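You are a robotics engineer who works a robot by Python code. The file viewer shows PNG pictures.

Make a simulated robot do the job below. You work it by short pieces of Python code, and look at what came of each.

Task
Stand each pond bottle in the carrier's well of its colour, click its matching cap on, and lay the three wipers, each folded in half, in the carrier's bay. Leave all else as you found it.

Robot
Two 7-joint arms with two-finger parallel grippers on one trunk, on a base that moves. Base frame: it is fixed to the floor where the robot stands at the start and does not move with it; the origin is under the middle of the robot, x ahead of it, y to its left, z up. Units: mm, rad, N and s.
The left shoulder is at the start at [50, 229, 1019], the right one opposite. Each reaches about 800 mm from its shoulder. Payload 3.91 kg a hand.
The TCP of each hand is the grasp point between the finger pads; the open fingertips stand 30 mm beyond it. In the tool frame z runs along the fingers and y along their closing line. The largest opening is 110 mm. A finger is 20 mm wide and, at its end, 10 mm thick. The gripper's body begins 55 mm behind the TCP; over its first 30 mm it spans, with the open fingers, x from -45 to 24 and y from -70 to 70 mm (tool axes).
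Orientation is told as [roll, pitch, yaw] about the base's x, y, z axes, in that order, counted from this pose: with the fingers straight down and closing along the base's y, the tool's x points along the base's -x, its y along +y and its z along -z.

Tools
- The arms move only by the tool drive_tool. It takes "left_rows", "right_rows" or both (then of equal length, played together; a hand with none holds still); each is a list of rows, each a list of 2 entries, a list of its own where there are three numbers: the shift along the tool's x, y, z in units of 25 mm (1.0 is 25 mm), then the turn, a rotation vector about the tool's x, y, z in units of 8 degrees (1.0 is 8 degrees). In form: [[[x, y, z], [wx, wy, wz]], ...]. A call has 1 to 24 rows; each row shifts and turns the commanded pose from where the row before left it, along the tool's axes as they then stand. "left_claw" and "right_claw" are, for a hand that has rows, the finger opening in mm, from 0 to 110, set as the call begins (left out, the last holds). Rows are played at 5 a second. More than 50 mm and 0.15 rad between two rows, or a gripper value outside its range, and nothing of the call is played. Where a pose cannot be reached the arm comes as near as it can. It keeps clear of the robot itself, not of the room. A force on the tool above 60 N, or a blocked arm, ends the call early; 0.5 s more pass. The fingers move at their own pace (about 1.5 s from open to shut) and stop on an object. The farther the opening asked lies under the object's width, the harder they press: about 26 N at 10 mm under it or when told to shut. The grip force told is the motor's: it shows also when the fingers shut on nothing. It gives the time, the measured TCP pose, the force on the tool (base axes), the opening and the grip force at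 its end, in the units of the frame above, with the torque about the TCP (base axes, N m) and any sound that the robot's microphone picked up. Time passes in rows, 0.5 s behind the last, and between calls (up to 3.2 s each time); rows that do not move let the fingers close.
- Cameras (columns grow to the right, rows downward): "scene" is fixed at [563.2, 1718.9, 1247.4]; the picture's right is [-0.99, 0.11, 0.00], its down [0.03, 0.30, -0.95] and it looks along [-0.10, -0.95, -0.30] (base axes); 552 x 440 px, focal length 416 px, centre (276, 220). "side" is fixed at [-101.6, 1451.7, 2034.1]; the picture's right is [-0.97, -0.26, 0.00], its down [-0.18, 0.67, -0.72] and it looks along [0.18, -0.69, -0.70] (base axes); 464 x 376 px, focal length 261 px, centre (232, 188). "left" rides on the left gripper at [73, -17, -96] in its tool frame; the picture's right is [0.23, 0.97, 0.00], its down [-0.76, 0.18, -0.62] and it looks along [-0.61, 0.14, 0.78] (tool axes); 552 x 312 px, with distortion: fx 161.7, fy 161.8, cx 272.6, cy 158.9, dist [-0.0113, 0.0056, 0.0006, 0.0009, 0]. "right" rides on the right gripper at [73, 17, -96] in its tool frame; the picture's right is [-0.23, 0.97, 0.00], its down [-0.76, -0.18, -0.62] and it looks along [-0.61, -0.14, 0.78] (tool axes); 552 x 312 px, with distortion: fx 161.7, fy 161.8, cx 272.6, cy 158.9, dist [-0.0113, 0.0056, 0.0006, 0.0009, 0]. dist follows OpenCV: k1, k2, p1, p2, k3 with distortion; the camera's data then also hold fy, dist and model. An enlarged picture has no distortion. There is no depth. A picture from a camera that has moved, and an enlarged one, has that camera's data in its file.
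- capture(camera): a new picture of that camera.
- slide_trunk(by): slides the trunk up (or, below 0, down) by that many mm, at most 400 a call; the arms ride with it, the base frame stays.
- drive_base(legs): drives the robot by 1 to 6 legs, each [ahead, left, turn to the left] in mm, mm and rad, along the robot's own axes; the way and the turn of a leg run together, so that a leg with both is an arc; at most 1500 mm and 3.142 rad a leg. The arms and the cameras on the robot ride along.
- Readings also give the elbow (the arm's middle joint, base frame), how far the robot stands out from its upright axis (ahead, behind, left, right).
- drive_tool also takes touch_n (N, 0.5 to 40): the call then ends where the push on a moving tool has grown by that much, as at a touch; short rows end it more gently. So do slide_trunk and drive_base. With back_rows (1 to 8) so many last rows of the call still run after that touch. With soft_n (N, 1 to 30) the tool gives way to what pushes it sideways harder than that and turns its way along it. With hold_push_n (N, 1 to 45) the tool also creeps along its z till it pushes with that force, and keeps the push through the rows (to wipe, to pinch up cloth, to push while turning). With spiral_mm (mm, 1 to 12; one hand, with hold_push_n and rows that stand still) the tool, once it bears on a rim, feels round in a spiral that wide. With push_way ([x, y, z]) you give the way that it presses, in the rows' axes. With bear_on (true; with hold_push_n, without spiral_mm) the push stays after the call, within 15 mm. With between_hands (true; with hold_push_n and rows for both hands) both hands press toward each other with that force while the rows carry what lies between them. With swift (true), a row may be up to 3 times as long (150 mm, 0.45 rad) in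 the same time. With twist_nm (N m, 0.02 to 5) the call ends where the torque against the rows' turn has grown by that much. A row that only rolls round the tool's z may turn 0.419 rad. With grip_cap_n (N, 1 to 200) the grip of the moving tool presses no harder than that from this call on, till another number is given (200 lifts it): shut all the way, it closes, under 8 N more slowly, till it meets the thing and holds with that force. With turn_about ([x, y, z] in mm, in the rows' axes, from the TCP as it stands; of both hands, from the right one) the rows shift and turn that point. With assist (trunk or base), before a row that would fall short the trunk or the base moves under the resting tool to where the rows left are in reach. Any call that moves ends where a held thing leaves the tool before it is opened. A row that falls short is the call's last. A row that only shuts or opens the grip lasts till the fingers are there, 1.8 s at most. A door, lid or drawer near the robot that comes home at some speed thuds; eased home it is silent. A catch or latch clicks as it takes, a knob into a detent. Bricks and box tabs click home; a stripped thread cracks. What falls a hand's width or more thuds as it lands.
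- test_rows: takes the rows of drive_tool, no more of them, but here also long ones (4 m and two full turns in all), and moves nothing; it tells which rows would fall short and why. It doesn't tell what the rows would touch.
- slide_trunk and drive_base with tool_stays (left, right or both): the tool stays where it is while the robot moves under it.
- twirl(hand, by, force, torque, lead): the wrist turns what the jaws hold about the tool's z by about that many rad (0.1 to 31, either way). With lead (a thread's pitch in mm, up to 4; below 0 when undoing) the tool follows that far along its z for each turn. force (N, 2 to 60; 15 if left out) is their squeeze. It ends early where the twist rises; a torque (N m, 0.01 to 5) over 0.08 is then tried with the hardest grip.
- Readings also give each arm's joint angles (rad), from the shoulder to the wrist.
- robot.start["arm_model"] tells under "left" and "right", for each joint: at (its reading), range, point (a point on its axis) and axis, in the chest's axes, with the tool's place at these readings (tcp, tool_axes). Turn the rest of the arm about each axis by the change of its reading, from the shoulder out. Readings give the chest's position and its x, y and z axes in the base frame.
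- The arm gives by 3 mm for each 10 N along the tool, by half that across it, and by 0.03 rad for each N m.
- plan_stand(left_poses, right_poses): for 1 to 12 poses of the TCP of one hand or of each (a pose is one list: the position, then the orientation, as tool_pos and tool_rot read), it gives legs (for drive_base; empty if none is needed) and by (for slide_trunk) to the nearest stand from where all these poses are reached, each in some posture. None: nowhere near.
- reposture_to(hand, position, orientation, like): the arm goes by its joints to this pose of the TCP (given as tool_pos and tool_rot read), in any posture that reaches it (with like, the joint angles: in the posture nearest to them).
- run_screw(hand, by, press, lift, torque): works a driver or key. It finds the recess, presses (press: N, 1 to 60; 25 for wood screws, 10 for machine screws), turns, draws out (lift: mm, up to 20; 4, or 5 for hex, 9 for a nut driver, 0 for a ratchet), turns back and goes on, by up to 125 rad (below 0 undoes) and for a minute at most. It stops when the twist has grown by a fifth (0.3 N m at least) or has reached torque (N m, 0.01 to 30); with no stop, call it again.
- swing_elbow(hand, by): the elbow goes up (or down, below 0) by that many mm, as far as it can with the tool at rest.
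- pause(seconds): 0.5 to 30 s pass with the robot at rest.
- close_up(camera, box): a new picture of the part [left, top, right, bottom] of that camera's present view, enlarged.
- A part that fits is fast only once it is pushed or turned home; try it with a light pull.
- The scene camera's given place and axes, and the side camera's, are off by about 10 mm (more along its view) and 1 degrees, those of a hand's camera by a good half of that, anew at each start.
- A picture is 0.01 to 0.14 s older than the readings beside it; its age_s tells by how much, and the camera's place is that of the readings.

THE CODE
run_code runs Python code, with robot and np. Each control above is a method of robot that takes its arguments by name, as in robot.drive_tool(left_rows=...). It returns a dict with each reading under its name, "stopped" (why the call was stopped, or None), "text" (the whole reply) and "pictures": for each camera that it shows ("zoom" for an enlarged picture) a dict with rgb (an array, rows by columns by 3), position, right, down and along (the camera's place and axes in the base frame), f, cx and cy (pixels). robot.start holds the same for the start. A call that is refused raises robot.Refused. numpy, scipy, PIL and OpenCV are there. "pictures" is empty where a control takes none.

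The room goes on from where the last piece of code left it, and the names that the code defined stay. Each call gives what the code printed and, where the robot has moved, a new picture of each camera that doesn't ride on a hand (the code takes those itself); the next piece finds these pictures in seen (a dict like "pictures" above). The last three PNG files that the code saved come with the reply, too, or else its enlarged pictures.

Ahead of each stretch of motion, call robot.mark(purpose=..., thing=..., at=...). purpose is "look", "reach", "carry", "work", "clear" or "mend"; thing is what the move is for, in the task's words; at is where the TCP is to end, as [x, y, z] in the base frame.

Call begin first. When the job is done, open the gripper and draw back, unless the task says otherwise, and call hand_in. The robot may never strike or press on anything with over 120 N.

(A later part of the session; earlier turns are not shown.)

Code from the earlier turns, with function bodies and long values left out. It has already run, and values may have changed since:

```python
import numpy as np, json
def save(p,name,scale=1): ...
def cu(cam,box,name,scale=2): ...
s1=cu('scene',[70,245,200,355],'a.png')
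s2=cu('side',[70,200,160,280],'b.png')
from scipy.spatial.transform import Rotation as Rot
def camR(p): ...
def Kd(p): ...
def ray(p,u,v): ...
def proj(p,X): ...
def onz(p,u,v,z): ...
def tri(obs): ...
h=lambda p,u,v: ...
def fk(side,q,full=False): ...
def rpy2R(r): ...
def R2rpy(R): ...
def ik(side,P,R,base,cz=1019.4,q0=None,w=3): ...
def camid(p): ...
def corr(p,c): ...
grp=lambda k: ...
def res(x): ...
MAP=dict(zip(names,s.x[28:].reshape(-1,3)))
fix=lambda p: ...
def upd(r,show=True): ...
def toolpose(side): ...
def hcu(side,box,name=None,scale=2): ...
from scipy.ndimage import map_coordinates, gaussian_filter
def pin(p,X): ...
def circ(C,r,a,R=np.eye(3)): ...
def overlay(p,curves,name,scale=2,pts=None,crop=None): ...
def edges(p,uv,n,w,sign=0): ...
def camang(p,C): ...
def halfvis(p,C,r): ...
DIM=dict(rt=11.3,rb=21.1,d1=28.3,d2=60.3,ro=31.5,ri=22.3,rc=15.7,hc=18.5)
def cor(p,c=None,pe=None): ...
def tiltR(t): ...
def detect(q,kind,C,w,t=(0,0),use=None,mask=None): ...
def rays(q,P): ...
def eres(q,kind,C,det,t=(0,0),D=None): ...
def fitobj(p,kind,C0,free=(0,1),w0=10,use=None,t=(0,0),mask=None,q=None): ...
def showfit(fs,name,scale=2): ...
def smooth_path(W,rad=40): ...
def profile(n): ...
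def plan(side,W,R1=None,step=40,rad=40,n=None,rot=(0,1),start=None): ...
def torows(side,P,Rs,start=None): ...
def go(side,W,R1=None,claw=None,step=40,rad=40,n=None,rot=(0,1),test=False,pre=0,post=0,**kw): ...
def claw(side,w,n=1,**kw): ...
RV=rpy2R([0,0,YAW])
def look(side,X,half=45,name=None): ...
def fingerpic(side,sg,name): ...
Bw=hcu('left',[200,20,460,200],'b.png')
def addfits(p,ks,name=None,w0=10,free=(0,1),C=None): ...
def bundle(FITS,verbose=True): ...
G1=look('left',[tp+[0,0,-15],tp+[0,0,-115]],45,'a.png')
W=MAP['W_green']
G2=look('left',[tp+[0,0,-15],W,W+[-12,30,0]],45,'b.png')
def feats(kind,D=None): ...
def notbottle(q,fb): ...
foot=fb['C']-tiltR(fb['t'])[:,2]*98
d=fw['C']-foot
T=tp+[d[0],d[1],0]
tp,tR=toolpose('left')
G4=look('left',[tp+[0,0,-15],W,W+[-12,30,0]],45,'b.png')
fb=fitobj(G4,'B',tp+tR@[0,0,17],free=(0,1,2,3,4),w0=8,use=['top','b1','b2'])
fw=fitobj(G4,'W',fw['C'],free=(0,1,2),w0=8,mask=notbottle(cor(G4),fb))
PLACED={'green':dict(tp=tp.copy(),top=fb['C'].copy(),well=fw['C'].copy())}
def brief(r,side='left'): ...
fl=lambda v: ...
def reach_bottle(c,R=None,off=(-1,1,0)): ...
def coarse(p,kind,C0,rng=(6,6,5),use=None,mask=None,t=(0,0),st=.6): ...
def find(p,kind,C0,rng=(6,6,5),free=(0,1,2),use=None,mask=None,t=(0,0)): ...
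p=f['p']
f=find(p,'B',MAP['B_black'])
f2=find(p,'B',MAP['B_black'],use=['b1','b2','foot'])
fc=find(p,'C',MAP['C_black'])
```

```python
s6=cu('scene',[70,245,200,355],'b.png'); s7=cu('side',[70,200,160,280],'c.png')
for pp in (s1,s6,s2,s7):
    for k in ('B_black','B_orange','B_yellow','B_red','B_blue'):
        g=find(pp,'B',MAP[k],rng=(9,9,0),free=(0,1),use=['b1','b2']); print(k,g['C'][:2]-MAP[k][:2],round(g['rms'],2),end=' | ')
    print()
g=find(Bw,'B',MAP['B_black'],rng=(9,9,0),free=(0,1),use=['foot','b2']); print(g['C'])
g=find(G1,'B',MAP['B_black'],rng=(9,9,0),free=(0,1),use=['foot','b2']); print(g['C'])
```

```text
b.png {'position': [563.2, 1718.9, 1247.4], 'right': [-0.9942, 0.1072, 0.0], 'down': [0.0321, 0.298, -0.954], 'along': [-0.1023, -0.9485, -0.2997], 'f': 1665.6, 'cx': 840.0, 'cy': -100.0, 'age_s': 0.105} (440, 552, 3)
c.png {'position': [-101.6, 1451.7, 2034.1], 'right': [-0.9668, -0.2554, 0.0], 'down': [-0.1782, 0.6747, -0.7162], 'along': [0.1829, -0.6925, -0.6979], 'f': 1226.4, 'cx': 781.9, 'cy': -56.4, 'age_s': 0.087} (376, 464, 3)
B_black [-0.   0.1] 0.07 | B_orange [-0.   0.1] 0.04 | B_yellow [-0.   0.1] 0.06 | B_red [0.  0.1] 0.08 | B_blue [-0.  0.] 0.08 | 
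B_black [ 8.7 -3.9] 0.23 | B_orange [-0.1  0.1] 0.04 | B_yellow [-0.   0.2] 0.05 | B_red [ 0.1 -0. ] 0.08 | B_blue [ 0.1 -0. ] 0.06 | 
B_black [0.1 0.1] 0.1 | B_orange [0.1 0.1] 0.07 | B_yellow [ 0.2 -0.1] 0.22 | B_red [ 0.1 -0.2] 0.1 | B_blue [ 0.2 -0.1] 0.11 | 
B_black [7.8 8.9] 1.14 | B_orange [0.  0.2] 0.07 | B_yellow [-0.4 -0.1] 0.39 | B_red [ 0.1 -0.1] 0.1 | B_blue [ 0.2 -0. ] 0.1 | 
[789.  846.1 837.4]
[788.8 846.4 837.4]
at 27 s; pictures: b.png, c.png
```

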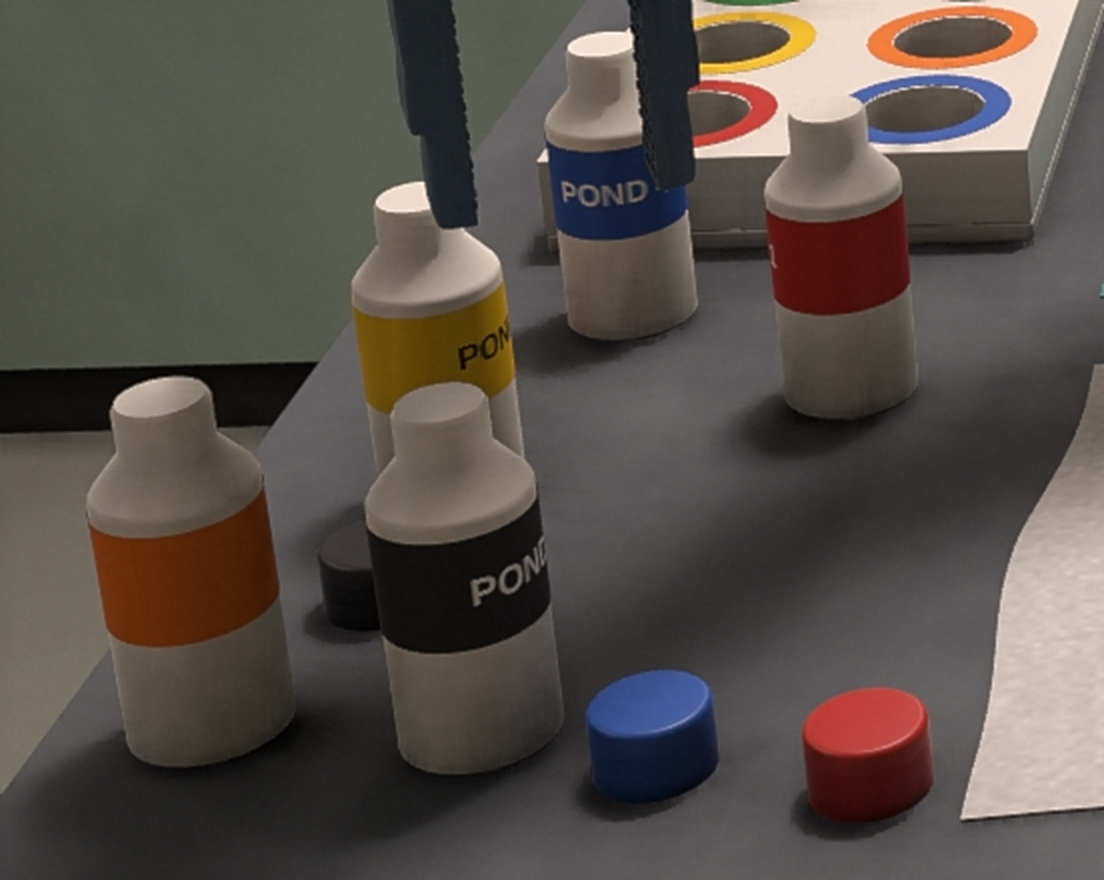

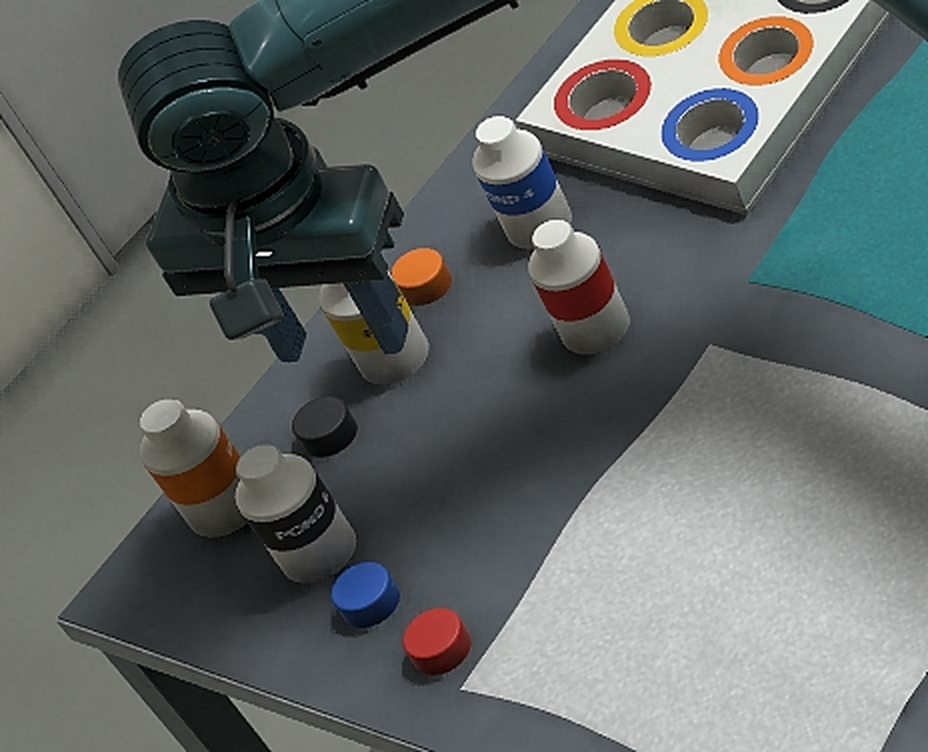

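```python
X,e=tri([h(fix(s6),440,401),h(fix(s7),258,464)]); print(X,e)
for pp in (s6,s7):
    g=find(pp,'B',np.r_[X[:2],837.4],rng=(5,5,0),free=(0,1),use=['b1','b2']); print(g['C'],g['rms'])
s8=robot.close_up(camera='scene',box=[70,245,200,355])['pictures']['zoom']
g=find(s8,'B',np.r_[X[:2],837.4],rng=(5,5,0),free=(0,1),use=['b1','b2']); print(g['C'],g['rms'])
MAP['B_black']=g['C']
pz=hcu('left',[150,0,450,180],'a.png')
save(robot.capture(camera='scene')['pictures']['scene'],'b.png',2)
```

```text
[809.3 916.6 838.4] [0.5, 0.5]
[810.6 914.9 837.4] 0.06108265860845168
[810.7 915.  837.4] 0.10484659563668662
[810.6 914.9 837.4] 0.05986250264681751
at 27 s; pictures: a.png, b.png
```

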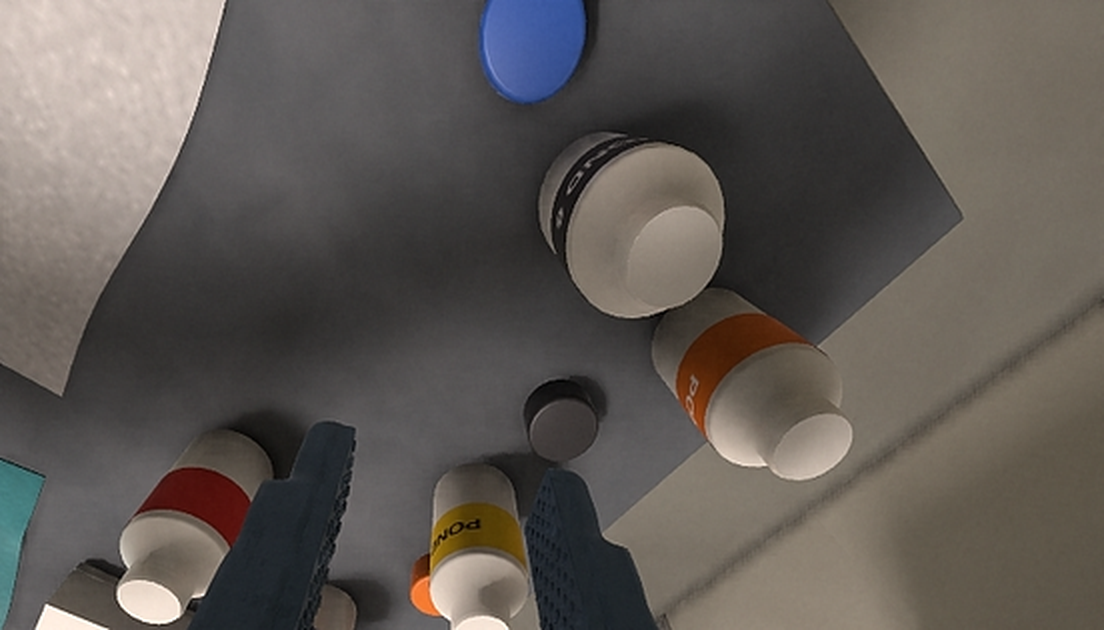

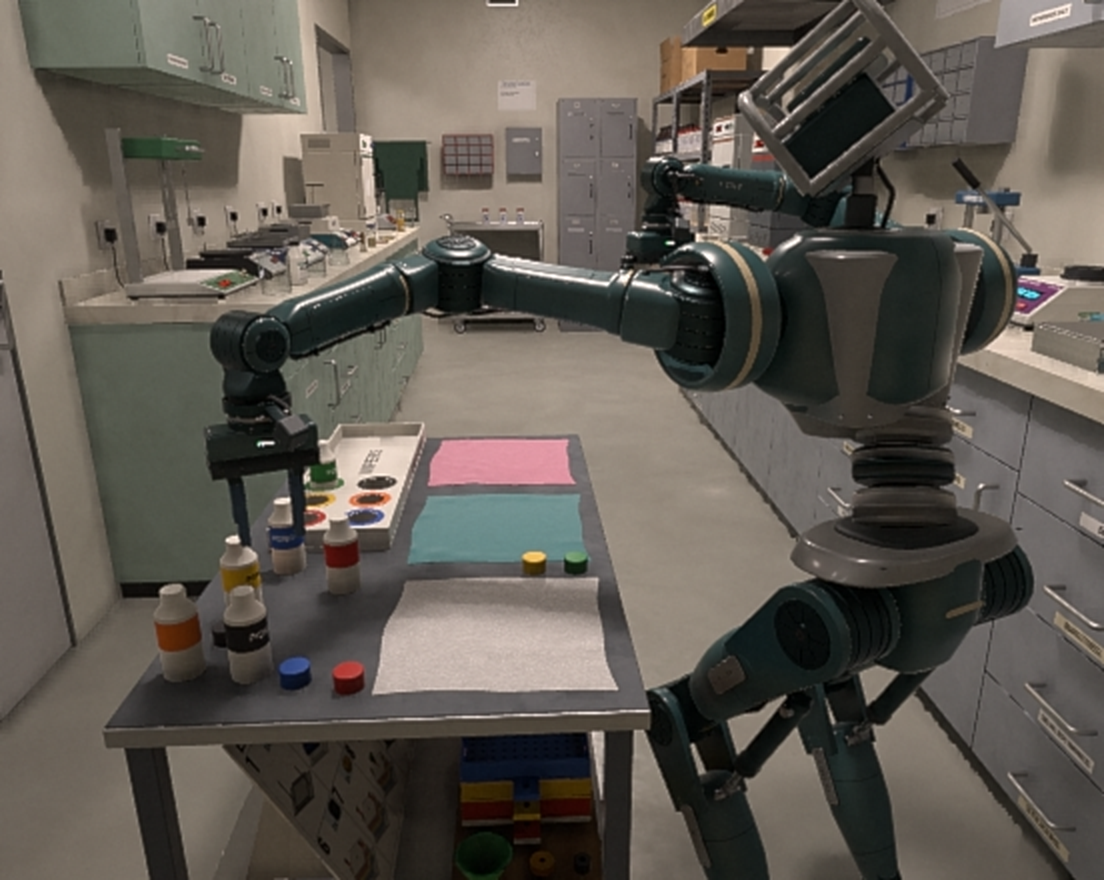

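```python
def see_bottle(c,B=None):
    B=MAP['B_'+c] if B is None else B
    p=look('left',[B,B-[0,0,98]],45)
    f=find(p,'B',B,rng=(7,7,5)); print('bottle',f['C'],f['C']-MAP['B_'+c],round(f['rms'],3),f['n']); showfit([f],'a.png')
    f['ok']=f['rms']<.13 and f['n']>150 and abs(f['C'][2]-837)<6
    return f
def held(p,use=None):
    tp,tR=p['tp'],p['tR']; C=tp+np.array([0,0,-17.3])
    f=fitobj(p,'B',coarse(p,'B',C,(3,3,3),use=use),free=(0,1,2,3,4),w0=4,use=use)
    f['foot']=f['C']-tiltR(f['t'])[:,2]*98
    print('held',(f['C']-tp)@tR,'tilt',np.degrees(f['t']),'foot',f['foot'],round(f['rms'],3),f['n']); return f
def grip_bottle(f,R=None):
    R=RV if R is None else R
    T=f['C']+[0,0,17.5]
    go('left',[T-R[:,2]*20,T],R,rad=15,step=20)
    r=claw('left',0,grip_cap_n=15)
    return 20<r['left_opening']<25
WOFF=np.array([-.8,2.2,-3.5])
def carry_bottle(c,R=None,via=None,zt=975):
    R=RV if R is None else R
    W=MAP['W_'+c]+WOFF; tp,tR=toolpose('left'); u=tp[:2]-W[:2]; u/=np.linalg.norm(u)
    path=(via or [[tp[0],tp[1],zt]])+[[W[0]+u[0]*25,W[1]+u[1]*25,zt],[W[0],W[1],W[2]+135]]
    robot.mark(purpose='carry',thing=c+' pond bottle',at=fl([W[0],W[1],859]))
    go('left',path,R,rad=50,rot=(.2,.8))
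    tp,tR=toolpose('left')
    p=look('left',[tp+[0,0,-15],W,W+[-12,30,0]],45)
    fb=held(p); m=notbottle(cor(p),fb)
    fw=find(p,'W',W,rng=(6,6,4),mask=m); print('well',fw['C'],fw['C']-MAP['W_'+c],round(fw['rms'],3),fw['n']); showfit([fb,fw],'b.png')
    return fb,fw,(fb['rms']<.15 and fw['rms']<.1 and fw['n']>35)
def lower_bottle(c,fb,fw):
    tp,tR=toolpose('left'); d=fw['C']-fb['foot']; print('corr',d); T=tp+[d[0],d[1],0]
    r=go('left',[[T[0],T[1],tp[2]-9],[T[0],T[1],fw['C'][2]+80]],None,rad=3,step=9,touch_n=4)
    tp,tR=toolpose('left'); W=fw['C']
    p=look('left',[tp+[0,0,-15],W,W+[-12,30,0]],45)
    fb=held(p,use=['top','b1','b2']); fw=find(p,'W',W,rng=(2,2,2),mask=notbottle(cor(p),fb)); showfit([fb,fw],'c.png')
    print('depth',round(fw['C'][2]-(tp[2]-115.5),1),'well',fw['C'])
    PLACED[c]=dict(tp=tp.copy(),top=fb['C'].copy(),well=fw['C'].copy())
    return fw['C'][2]-(tp[2]-115.5)>25
B=MAP['B_black']
robot.mark(purpose='reach',thing='black pond bottle',at=fl(B+[0,0,17.5]))
go('left',[B+[0,0,55]],RV)
f=see_bottle('black')
if f['ok'] and grip_bottle(f):
    fb,fw,ok=carry_bottle('black'); print(ok)
```

```text
L t 28.0 pos [810.6, 914.5, 892.0] rot [-0.005, 0.0, -1.206] F [-0.1, -0.3, -0.1] T [0.03, -0.01, 0.0] open 46.4 grip 0.0 q [1.8, 1.0, 1.58, 1.07, 1.36, 1.46, 1.09]
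bottle [810.7 915.5 838.1] [0.  0.6 0.7] 0.077 219
L t 28.9 pos [810.9, 915.4, 855.7] rot [0.006, -0.004, -1.206] F [0.1, 0.0, 0.0] T [0.0, 0.0, 0.0] open 46.4 grip 0.1 q [1.74, 1.02, 1.71, 1.07, 1.36, 1.36, 1.08]
L t 30.5 pos [810.8, 915.5, 855.6] rot [0.006, -0.004, -1.206] F [0.1, -0.2, -0.1] T [0.02, 0.0, 0.01] open 22.2 grip 16.1 q [1.74, 1.02, 1.71, 1.07, 1.36, 1.36, 1.08]
L t 34.7 pos [718.4, 444.9, 904.7] rot [0.004, 0.002, -1.206] F [0.0, -0.1, -0.1] T [0.02, 0.0, 0.01] open 22.2 grip 14.9 q [1.62, -0.02, 1.59, 1.24, 1.52, 1.57, 1.92]
held [ 0.3  0.1 18.6] tilt [0.3 0.3] foot [718.  445.9 788.1] 0.075 209
well [718.1 445.  771.3] [-1.8  2.7 -3.4] 0.047 57
True
at 35 s; pictures: scene, side, a.png, b.png
```

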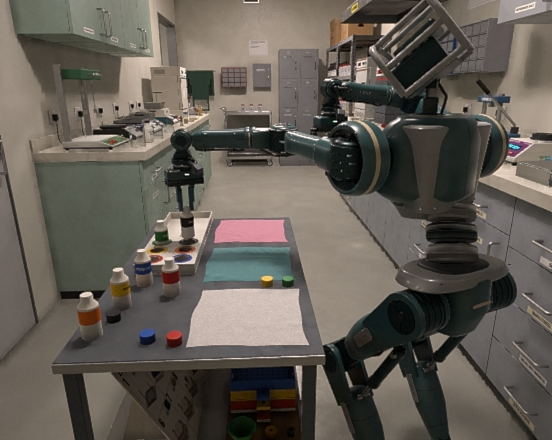

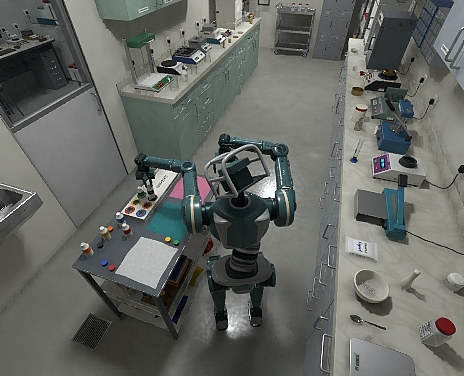

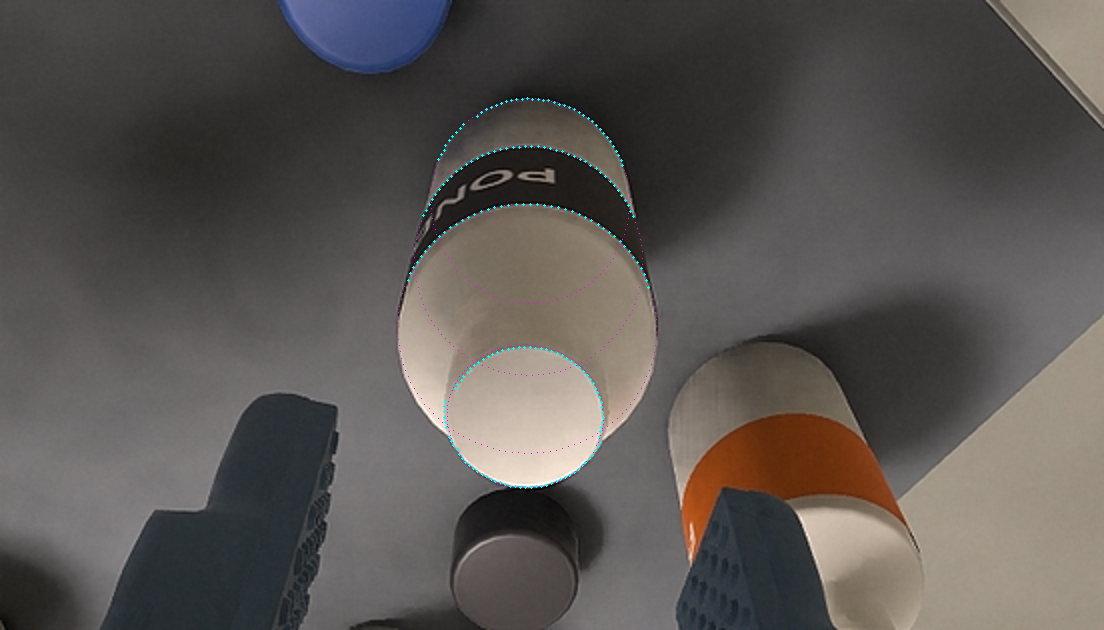

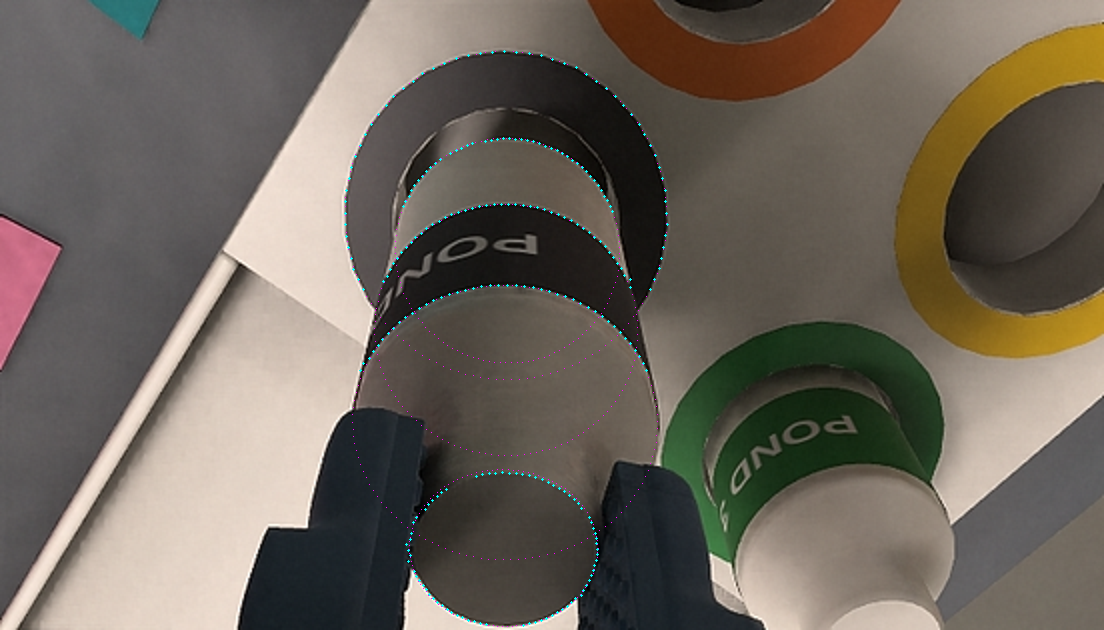

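```python
def reach_bottle(c,R=None):
    R=RV if R is None else R
    tp,tR=toolpose('left'); B=MAP['B_'+c]
    robot.mark(purpose='clear',thing='pond bottle in its well',at=fl([tp[0],tp[1],tp[2]+45]))
    claw('left',46)
    robot.mark(purpose='reach',thing=c+' pond bottle',at=fl(B+[0,0,17.5]))
    H=B+[0,0,17.5]-R[:,2]*38
    go('left',[[tp[0],tp[1],912],[H[0],H[1],912],H],R,rad=[30,18],rot=(.15,.9))
    return see_bottle(c)
def grip_bottle(f):
    tp,R=toolpose('left'); T=f['C']+[0,0,17.5]
    go('left',[T-R[:,2]*20,T],None,rad=15,step=20)
    r=claw('left',0,grip_cap_n=15)
    return 20<r['left_opening']<25
if lower_bottle('black',fb,fw):
    f=reach_bottle('yellow'); print(f['ok'])
```

```text
corr [  0.1  -0.9 -16.8]
L t 37.5 pos [718.2, 444.1, 859.5] rot [0.004, 0.002, -1.204] F [-0.1, -0.1, 0.6] T [0.0, -0.02, 0.0] open 22.2 grip 14.7 q [1.55, -0.02, 1.64, 1.23, 1.57, 1.5, 1.92]
  !! ["stopped in row 9 (left hand): the force on the tool changed by as much as was asked; the commanded pose now lies on the row's line, as far along as the tool got"]
held [-0.  0. 19.] tilt [0.7 0.6] foot [717.3 445.3 742.5] 0.086 172
depth 26.9 well [718.3 445.5 770.9]
L t 38.4 pos [718.2, 444.1, 859.5] rot [0.004, 0.002, -1.204] F [0.0, 0.0, 0.0] T [0.0, -0.01, 0.0] open 46.2 grip 0.0 q [1.55, -0.02, 1.64, 1.23, 1.57, 1.5, 1.92]
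L t 41.4 pos [850.8, 782.1, 892.5] rot [-0.007, 0.0, -1.208] F [0.0, 0.3, -0.2] T [-0.04, 0.0, 0.0] open 46.2 grip 0.1 q [1.63, 0.8, 1.6, 0.96, 1.49, 1.54, 1.38]
bottle [848.5 783.6 837. ] [-0.4  1.6 -0.4] 0.071 205
True
at 41 s; pictures: scene, side, c.png, a.png
```

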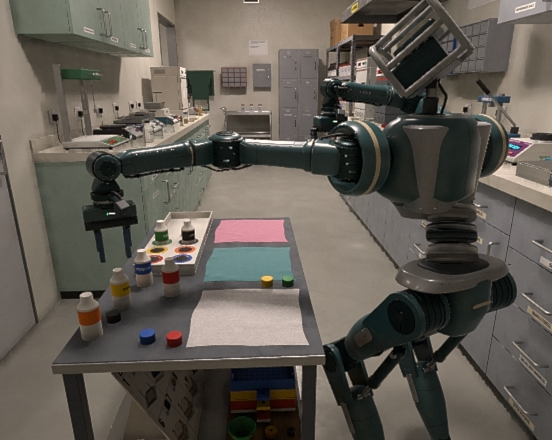

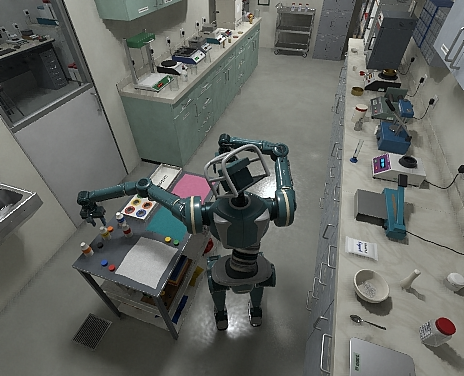

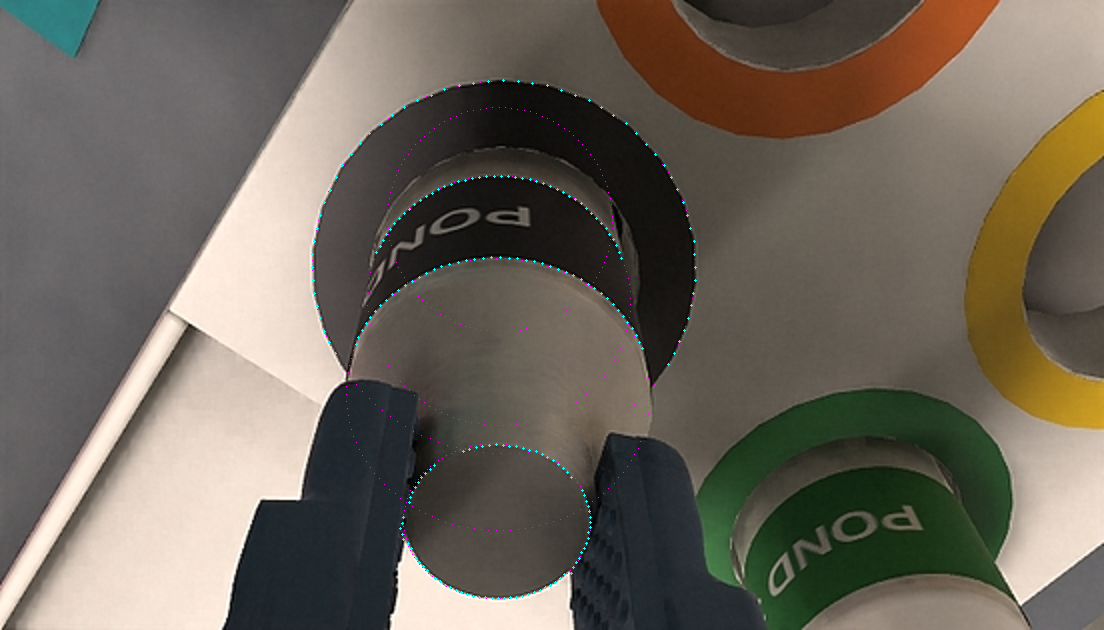

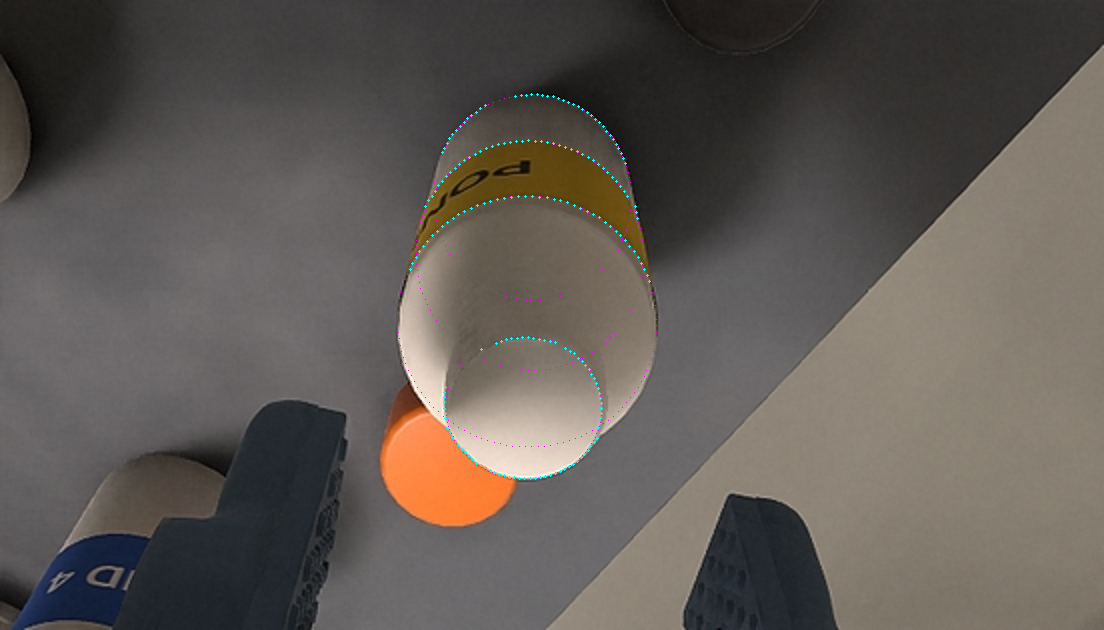

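```python
NK=lambda R:R@np.array([0,0,23.5])+[0,0,6]
def held(p,use=None):
    tp,tR=p['tp'],p['tR']; C=tp+NK(tR)
    f=fitobj(p,'B',coarse(p,'B',C,(3,3,3),use=use),free=(0,1,2,3,4),w0=4,use=use)
    f['foot']=f['C']-tiltR(f['t'])[:,2]*98
    print('held',(f['C']-tp)@tR,'tilt',np.degrees(f['t']),'foot',f['foot'],round(f['rms'],3),f['n']); return f
def grip_bottle(f):
    tp,R=toolpose('left'); T=f['C']-NK(R)
    go('left',[T-R[:,2]*20,T],None,rad=15,step=20)
    r=claw('left',0,grip_cap_n=15)
    return 20<r['left_opening']<25
def reach_bottle(c,R=None,test=False):
    R=RV if R is None else R
    tp,tR=toolpose('left'); B=MAP['B_'+c]; T=B-NK(R); H=T-R[:,2]*38
    if test: go('left',[[tp[0],tp[1],912],[H[0],H[1],912],H,T],R,rad=[30,18,5],rot=(.15,.85),test=True); return
    robot.mark(purpose='clear',thing='pond bottle in its well',at=fl([tp[0],tp[1],tp[2]+45]))
    claw('left',46)
    robot.mark(purpose='reach',thing=c+' pond bottle',at=fl(T))
    go('left',[[tp[0],tp[1],912],[H[0],H[1],912],H],R,rad=[30,18],rot=(.15,.9))
    return see_bottle(c)
def carry_bottle(c,R=None,via=None,zt=975):
    R=RV if R is None else R
    W=MAP['W_'+c]+WOFF; tp,tR=toolpose('left'); u=tp[:2]-W[:2]; u/=np.linalg.norm(u); T=W+[0,0,116]-NK(R)
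    path=(via or [[tp[0],tp[1],zt]])+[[T[0]+u[0]*20,T[1]+u[1]*20,zt],T]
    robot.mark(purpose='carry',thing=c+' pond bottle',at=fl([T[0],T[1],859]))
    go('left',path,R,rad=50,rot=(.2,.8))
    tp,tR=toolpose('left')
    p=look('left',[tp+[0,0,-15],W,W+[-12,30,0]],45)
    fb=held(p); m=notbottle(cor(p),fb)
    fw=find(p,'W',W,rng=(6,6,4),mask=m); print('well',fw['C'],fw['C']-MAP['W_'+c],round(fw['rms'],3),fw['n']); showfit([fb,fw],'b.png')
    return fb,fw,(fb['rms']<.15 and fw['rms']<.1 and fw['n']>35)
f=see_bottle('yellow')
if f['ok'] and grip_bottle(f):
    fb,fw,ok=carry_bottle('yellow'); print(ok)
    if ok: print(lower_bottle('yellow',fb,fw))
RO=Rot.from_euler('z',-.5).as_matrix()@rpy2R([0,-np.radians(10),0]); print(RO.round(2).tolist())
reach_bottle('orange',RO,test=True)
```

```text
bottle [848.5 783.6 837. ] [-0.4  1.6 -0.4] 0.073 204
L t 42.4 pos [849.3, 782.9, 853.4] rot [-0.007, 0.002, -1.206] F [-0.1, 0.1, 0.0] T [-0.01, -0.01, 0.0] open 46.2 grip 0.0 q [1.55, 0.8, 1.7, 0.96, 1.51, 1.47, 1.38]
L t 44.0 pos [849.3, 783.0, 854.0] rot [-0.007, 0.002, -1.206] F [-0.1, 0.1, 0.0] T [0.0, -0.01, 0.0] open 22.4 grip 15.5 q [1.56, 0.81, 1.7, 0.96, 1.51, 1.47, 1.38]
L t 47.0 pos [805.3, 509.0, 904.2] rot [0.005, 0.0, -1.206] F [-0.1, 0.0, -0.3] T [0.0, -0.01, 0.0] open 22.4 grip 15.0 q [1.61, 0.32, 1.57, 0.93, 1.53, 1.58, 1.89]
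held [ 1.1  0.1 18.3] tilt [ 0.3 -0.3] foot [805.7 510.6 787.9] 0.069 212
well [806.7 509.2 771.2] [-1.1  2.  -3.5] 0.048 58
True
corr [  1.1  -1.4 -16.7]
L t 49.7 pos [807.0, 508.0, 859.8] rot [0.005, 0.0, -1.206] F [0.2, 0.0, 0.6] T [-0.01, -0.02, 0.0] open 22.4 grip 15.4 q [1.53, 0.32, 1.63, 0.91, 1.57, 1.51, 1.9]
  !! ["stopped in row 9 (left hand): the force on the tool changed by as much as was asked; the commanded pose now lies on the row's line, as far along as the tool got"]
held [ 0.6  0.1 18.5] tilt [ 0.7 -0. ] foot [807.  509.8 743.3] 0.086 176
depth 27.2 well [806.8 509.7 771.5]
True
[[-0.86, 0.48, 0.15], [0.47, 0.88, -0.08], [-0.17, 0.0, -0.98]]
every row is in reach
at 50 s; pictures: scene, side, a.png, b.png, c.png
```

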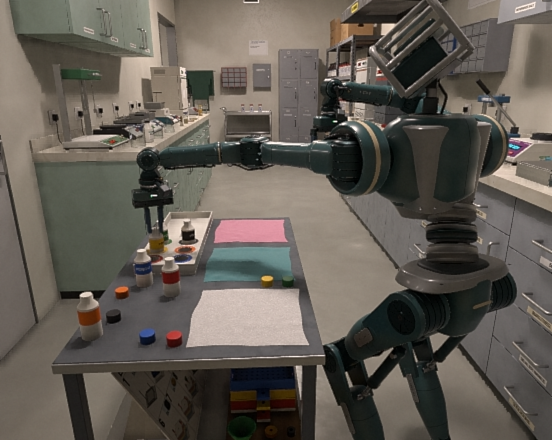

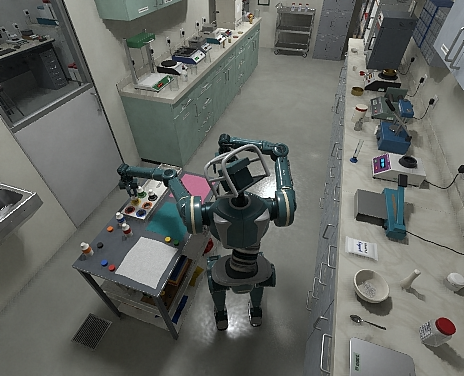

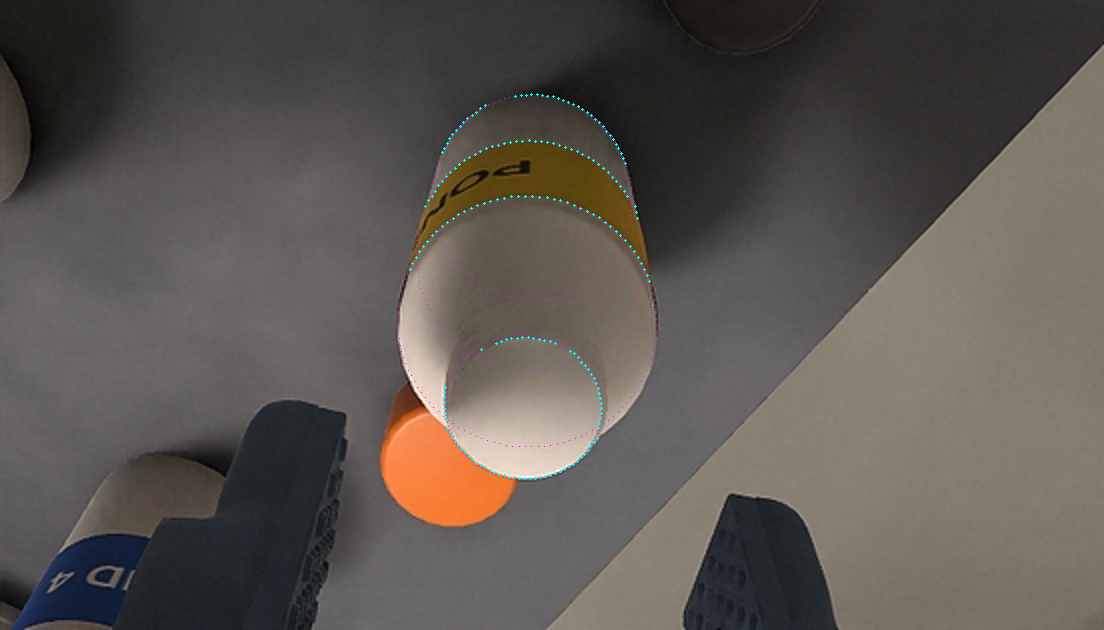

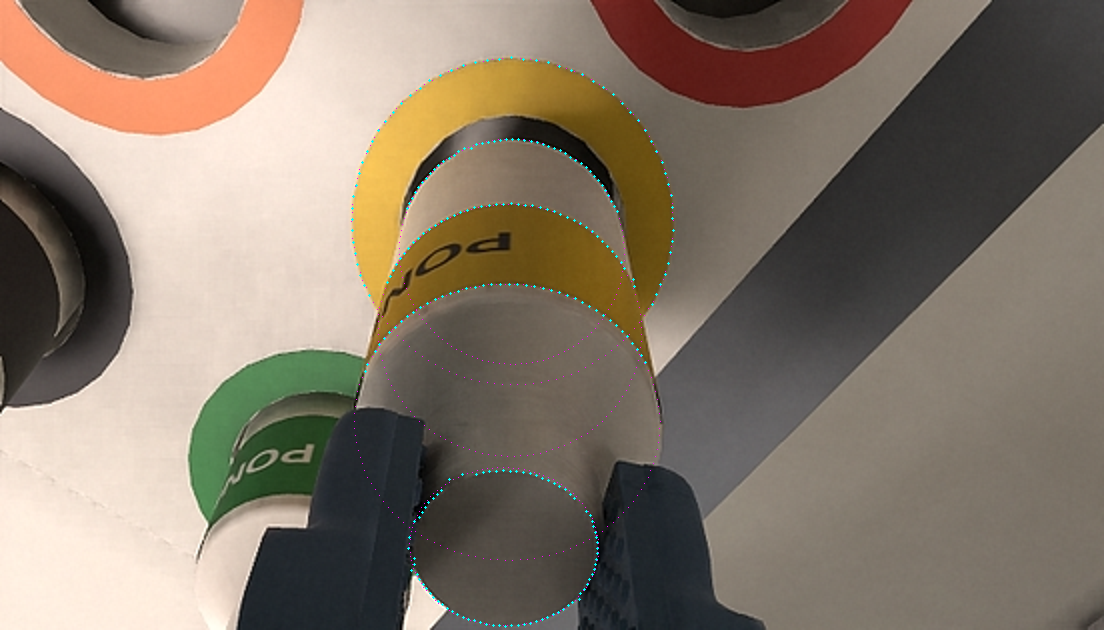

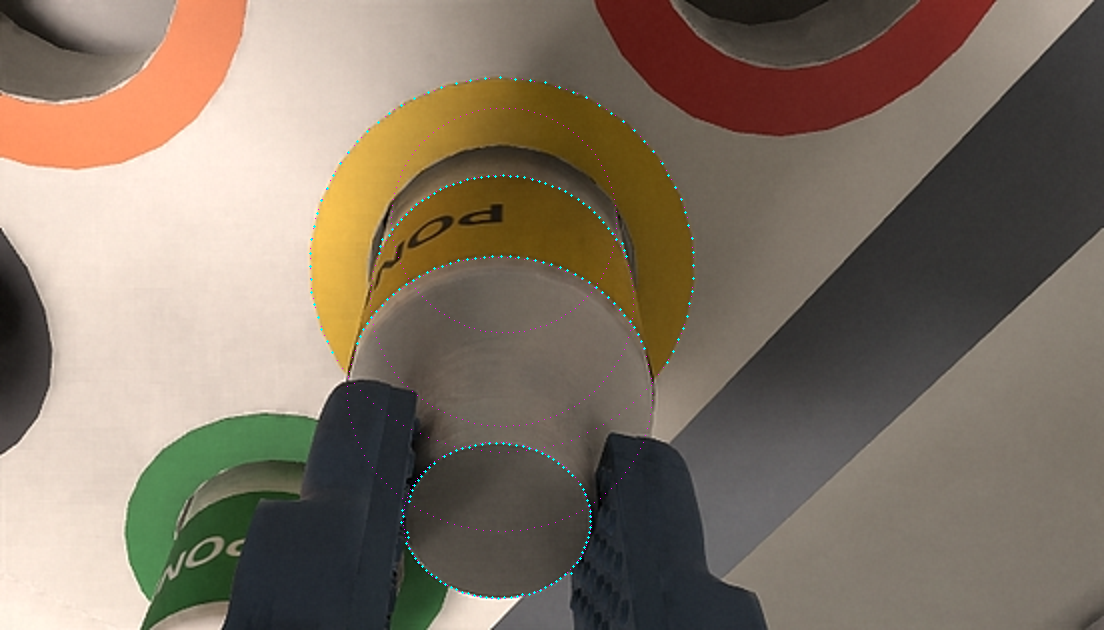

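```python
f=reach_bottle('orange',RO); print(f['ok'])
```

```text
L t 50.5 pos [806.9, 508.0, 859.8] rot [0.005, 0.0, -1.206] F [0.0, 0.0, -0.2] T [-0.01, -0.01, 0.0] open 46.4 grip 0.1 q [1.53, 0.32, 1.63, 0.92, 1.57, 1.51, 1.9]
L t 53.8 pos [875.4, 908.2, 891.4] rot [-0.002, -0.178, -0.505] F [-0.1, 0.2, -0.3] T [-0.01, -0.03, 0.02] open 46.4 grip 0.1 q [1.7, 1.15, 1.6, 0.76, 1.59, 1.45, 1.92]
bottle [883.9 905.3 837.9] [0.4 2.4 0.5] 0.074 209
True
at 54 s; pictures: scene, side, a.png
```

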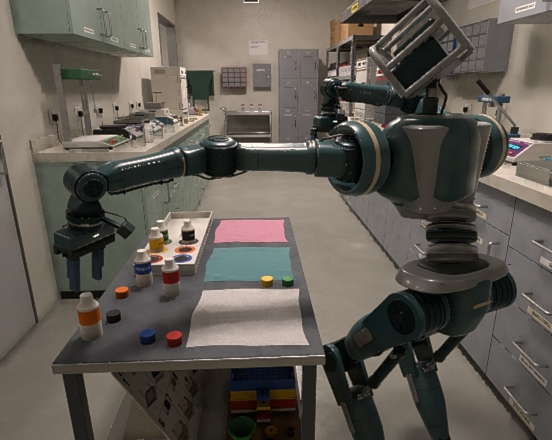

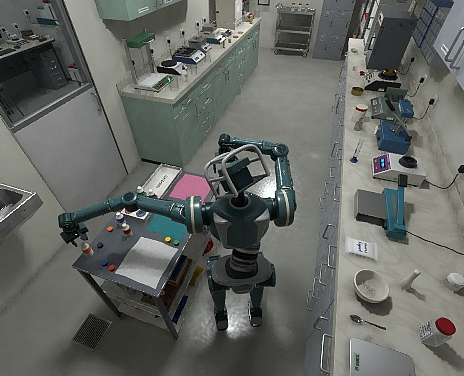

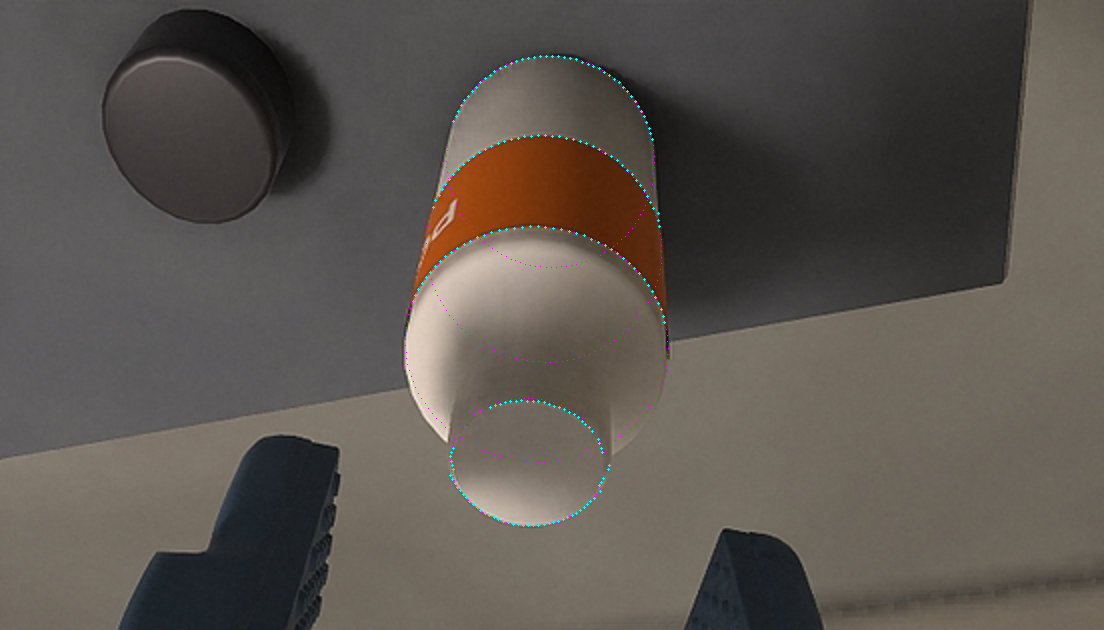

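```python
f=see_bottle('orange')
if f['ok'] and grip_bottle(f):
    tp,tR=toolpose('left')
    fb,fw,ok=carry_bottle('orange',RO,via=[[tp[0]-12,tp[1]-8,975]]); print(ok)
    if ok: print(lower_bottle('orange',fb,fw))
```

```text
bottle [883.9 905.3 837.9] [0.4 2.4 0.5] 0.074 211
L t 54.6 pos [880.4, 906.3, 854.4] rot [-0.002, -0.177, -0.506] F [0.0, 0.2, -0.3] T [-0.01, 0.0, 0.02] open 46.4 grip 0.1 q [1.61, 1.18, 1.77, 0.7, 1.55, 1.37, 1.95]
L t 56.2 pos [880.3, 906.3, 854.7] rot [-0.002, -0.176, -0.505] F [0.0, 0.2, -0.2] T [-0.01, -0.02, 0.01] open 22.0 grip 15.5 q [1.61, 1.18, 1.77, 0.7, 1.55, 1.37, 1.95]
L t 60.1 pos [719.8, 516.2, 904.4] rot [0.0, -0.173, -0.504] F [0.0, 0.2, -0.4] T [-0.01, -0.01, 0.01] open 22.0 grip 14.7 q [1.53, -0.07, 1.5, 1.61, 1.74, 1.53, 2.31]
held [ 0.2  0.2 15.4] tilt [ 0.3 -0.1] foot [722.3 515.7 791.2] 0.049 177
well [722.4 515.8 771.7] [-1.8  3.7 -3. ] 0.048 42
True
corr [  0.    0.1 -19.5]
L t 62.9 pos [719.8, 516.8, 859.0] rot [0.002, -0.175, -0.497] F [0.1, 0.1, 0.7] T [-0.03, -0.06, 0.02] open 22.0 grip 14.5 q [1.46, -0.08, 1.56, 1.61, 1.8, 1.46, 2.31]
  !! ["stopped in row 9 (left hand): the force on the tool changed by as much as was asked; the commanded pose now lies on the row's line, as far along as the tool got"]
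held [-1.2  0.7 18.1] tilt [0.6 0.9] foot [722.4 516.5 743.4] 0.077 169
depth 28.1 well [722.5 516.4 771.6]
True
at 63 s; pictures: scene, side, a.png, b.png, c.png
```

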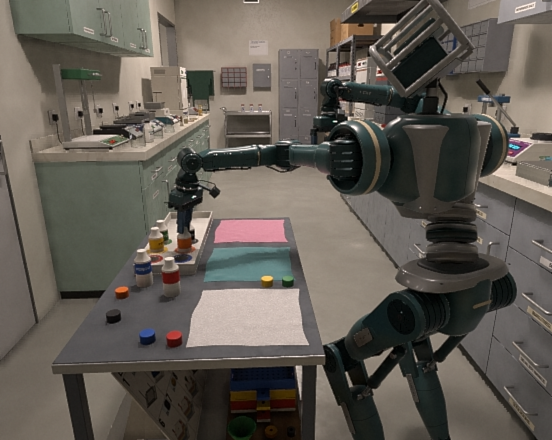

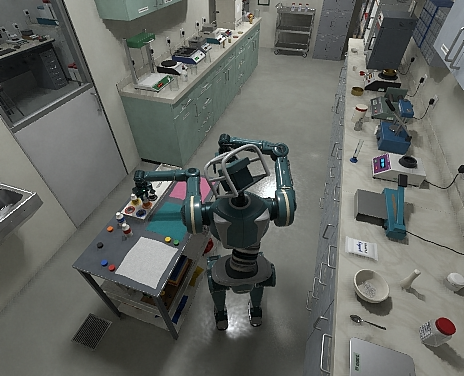

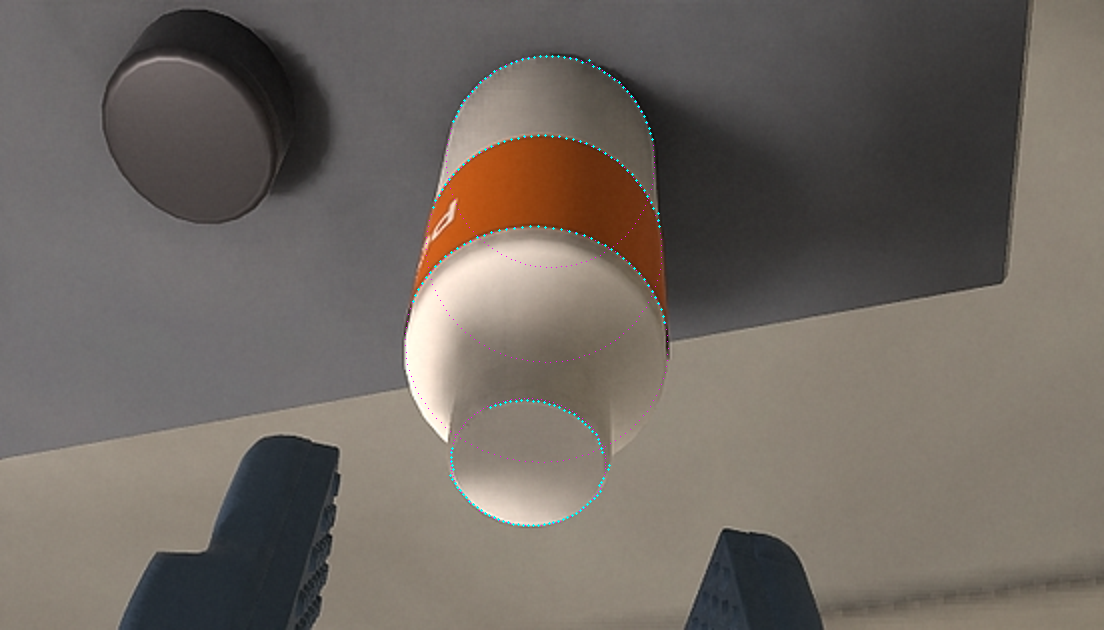

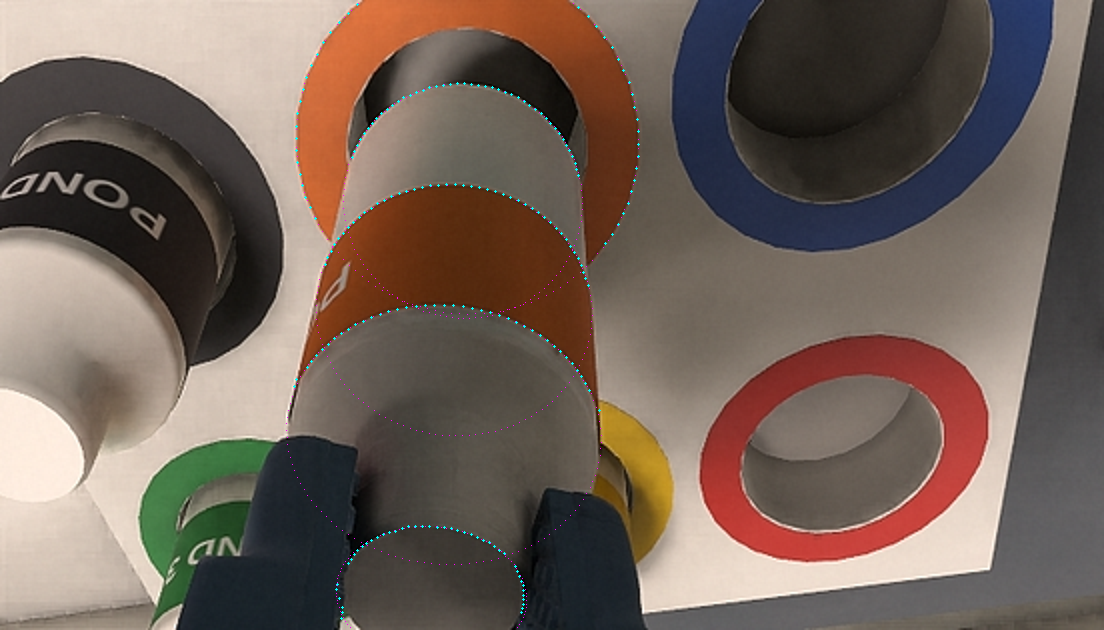

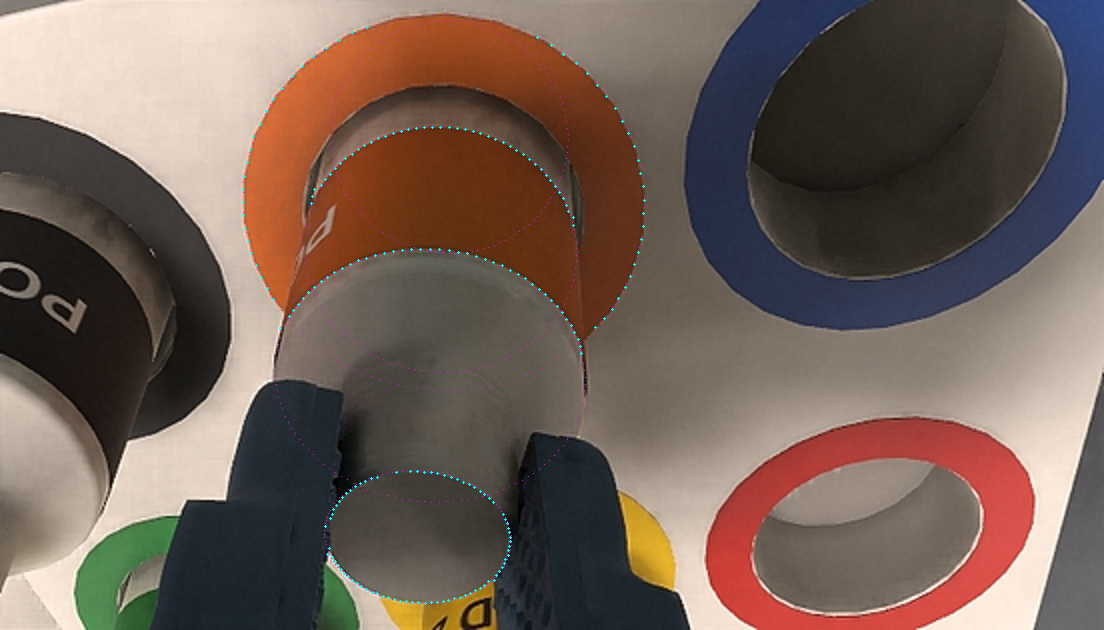

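```python
f=reach_bottle('blue'); print(f['ok'])
```

```text
L t 63.9 pos [719.7, 516.7, 859.0] rot [0.002, -0.173, -0.497] F [-0.1, 0.1, -0.2] T [0.0, -0.02, 0.02] open 46.0 grip 0.0 q [1.46, -0.08, 1.56, 1.61, 1.8, 1.46, 2.31]
L t 66.6 pos [818.5, 665.0, 892.1] rot [-0.005, 0.002, -1.211] F [0.0, 0.0, 0.1] T [0.01, 0.0, 0.0] open 46.0 grip 0.0 q [1.52, 0.48, 1.52, 1.17, 1.64, 1.63, 1.49]
bottle [817.1 666.5 836. ] [-0.7  1.7 -1.4] 0.07 187
True
at 67 s; pictures: scene, side, a.png
```

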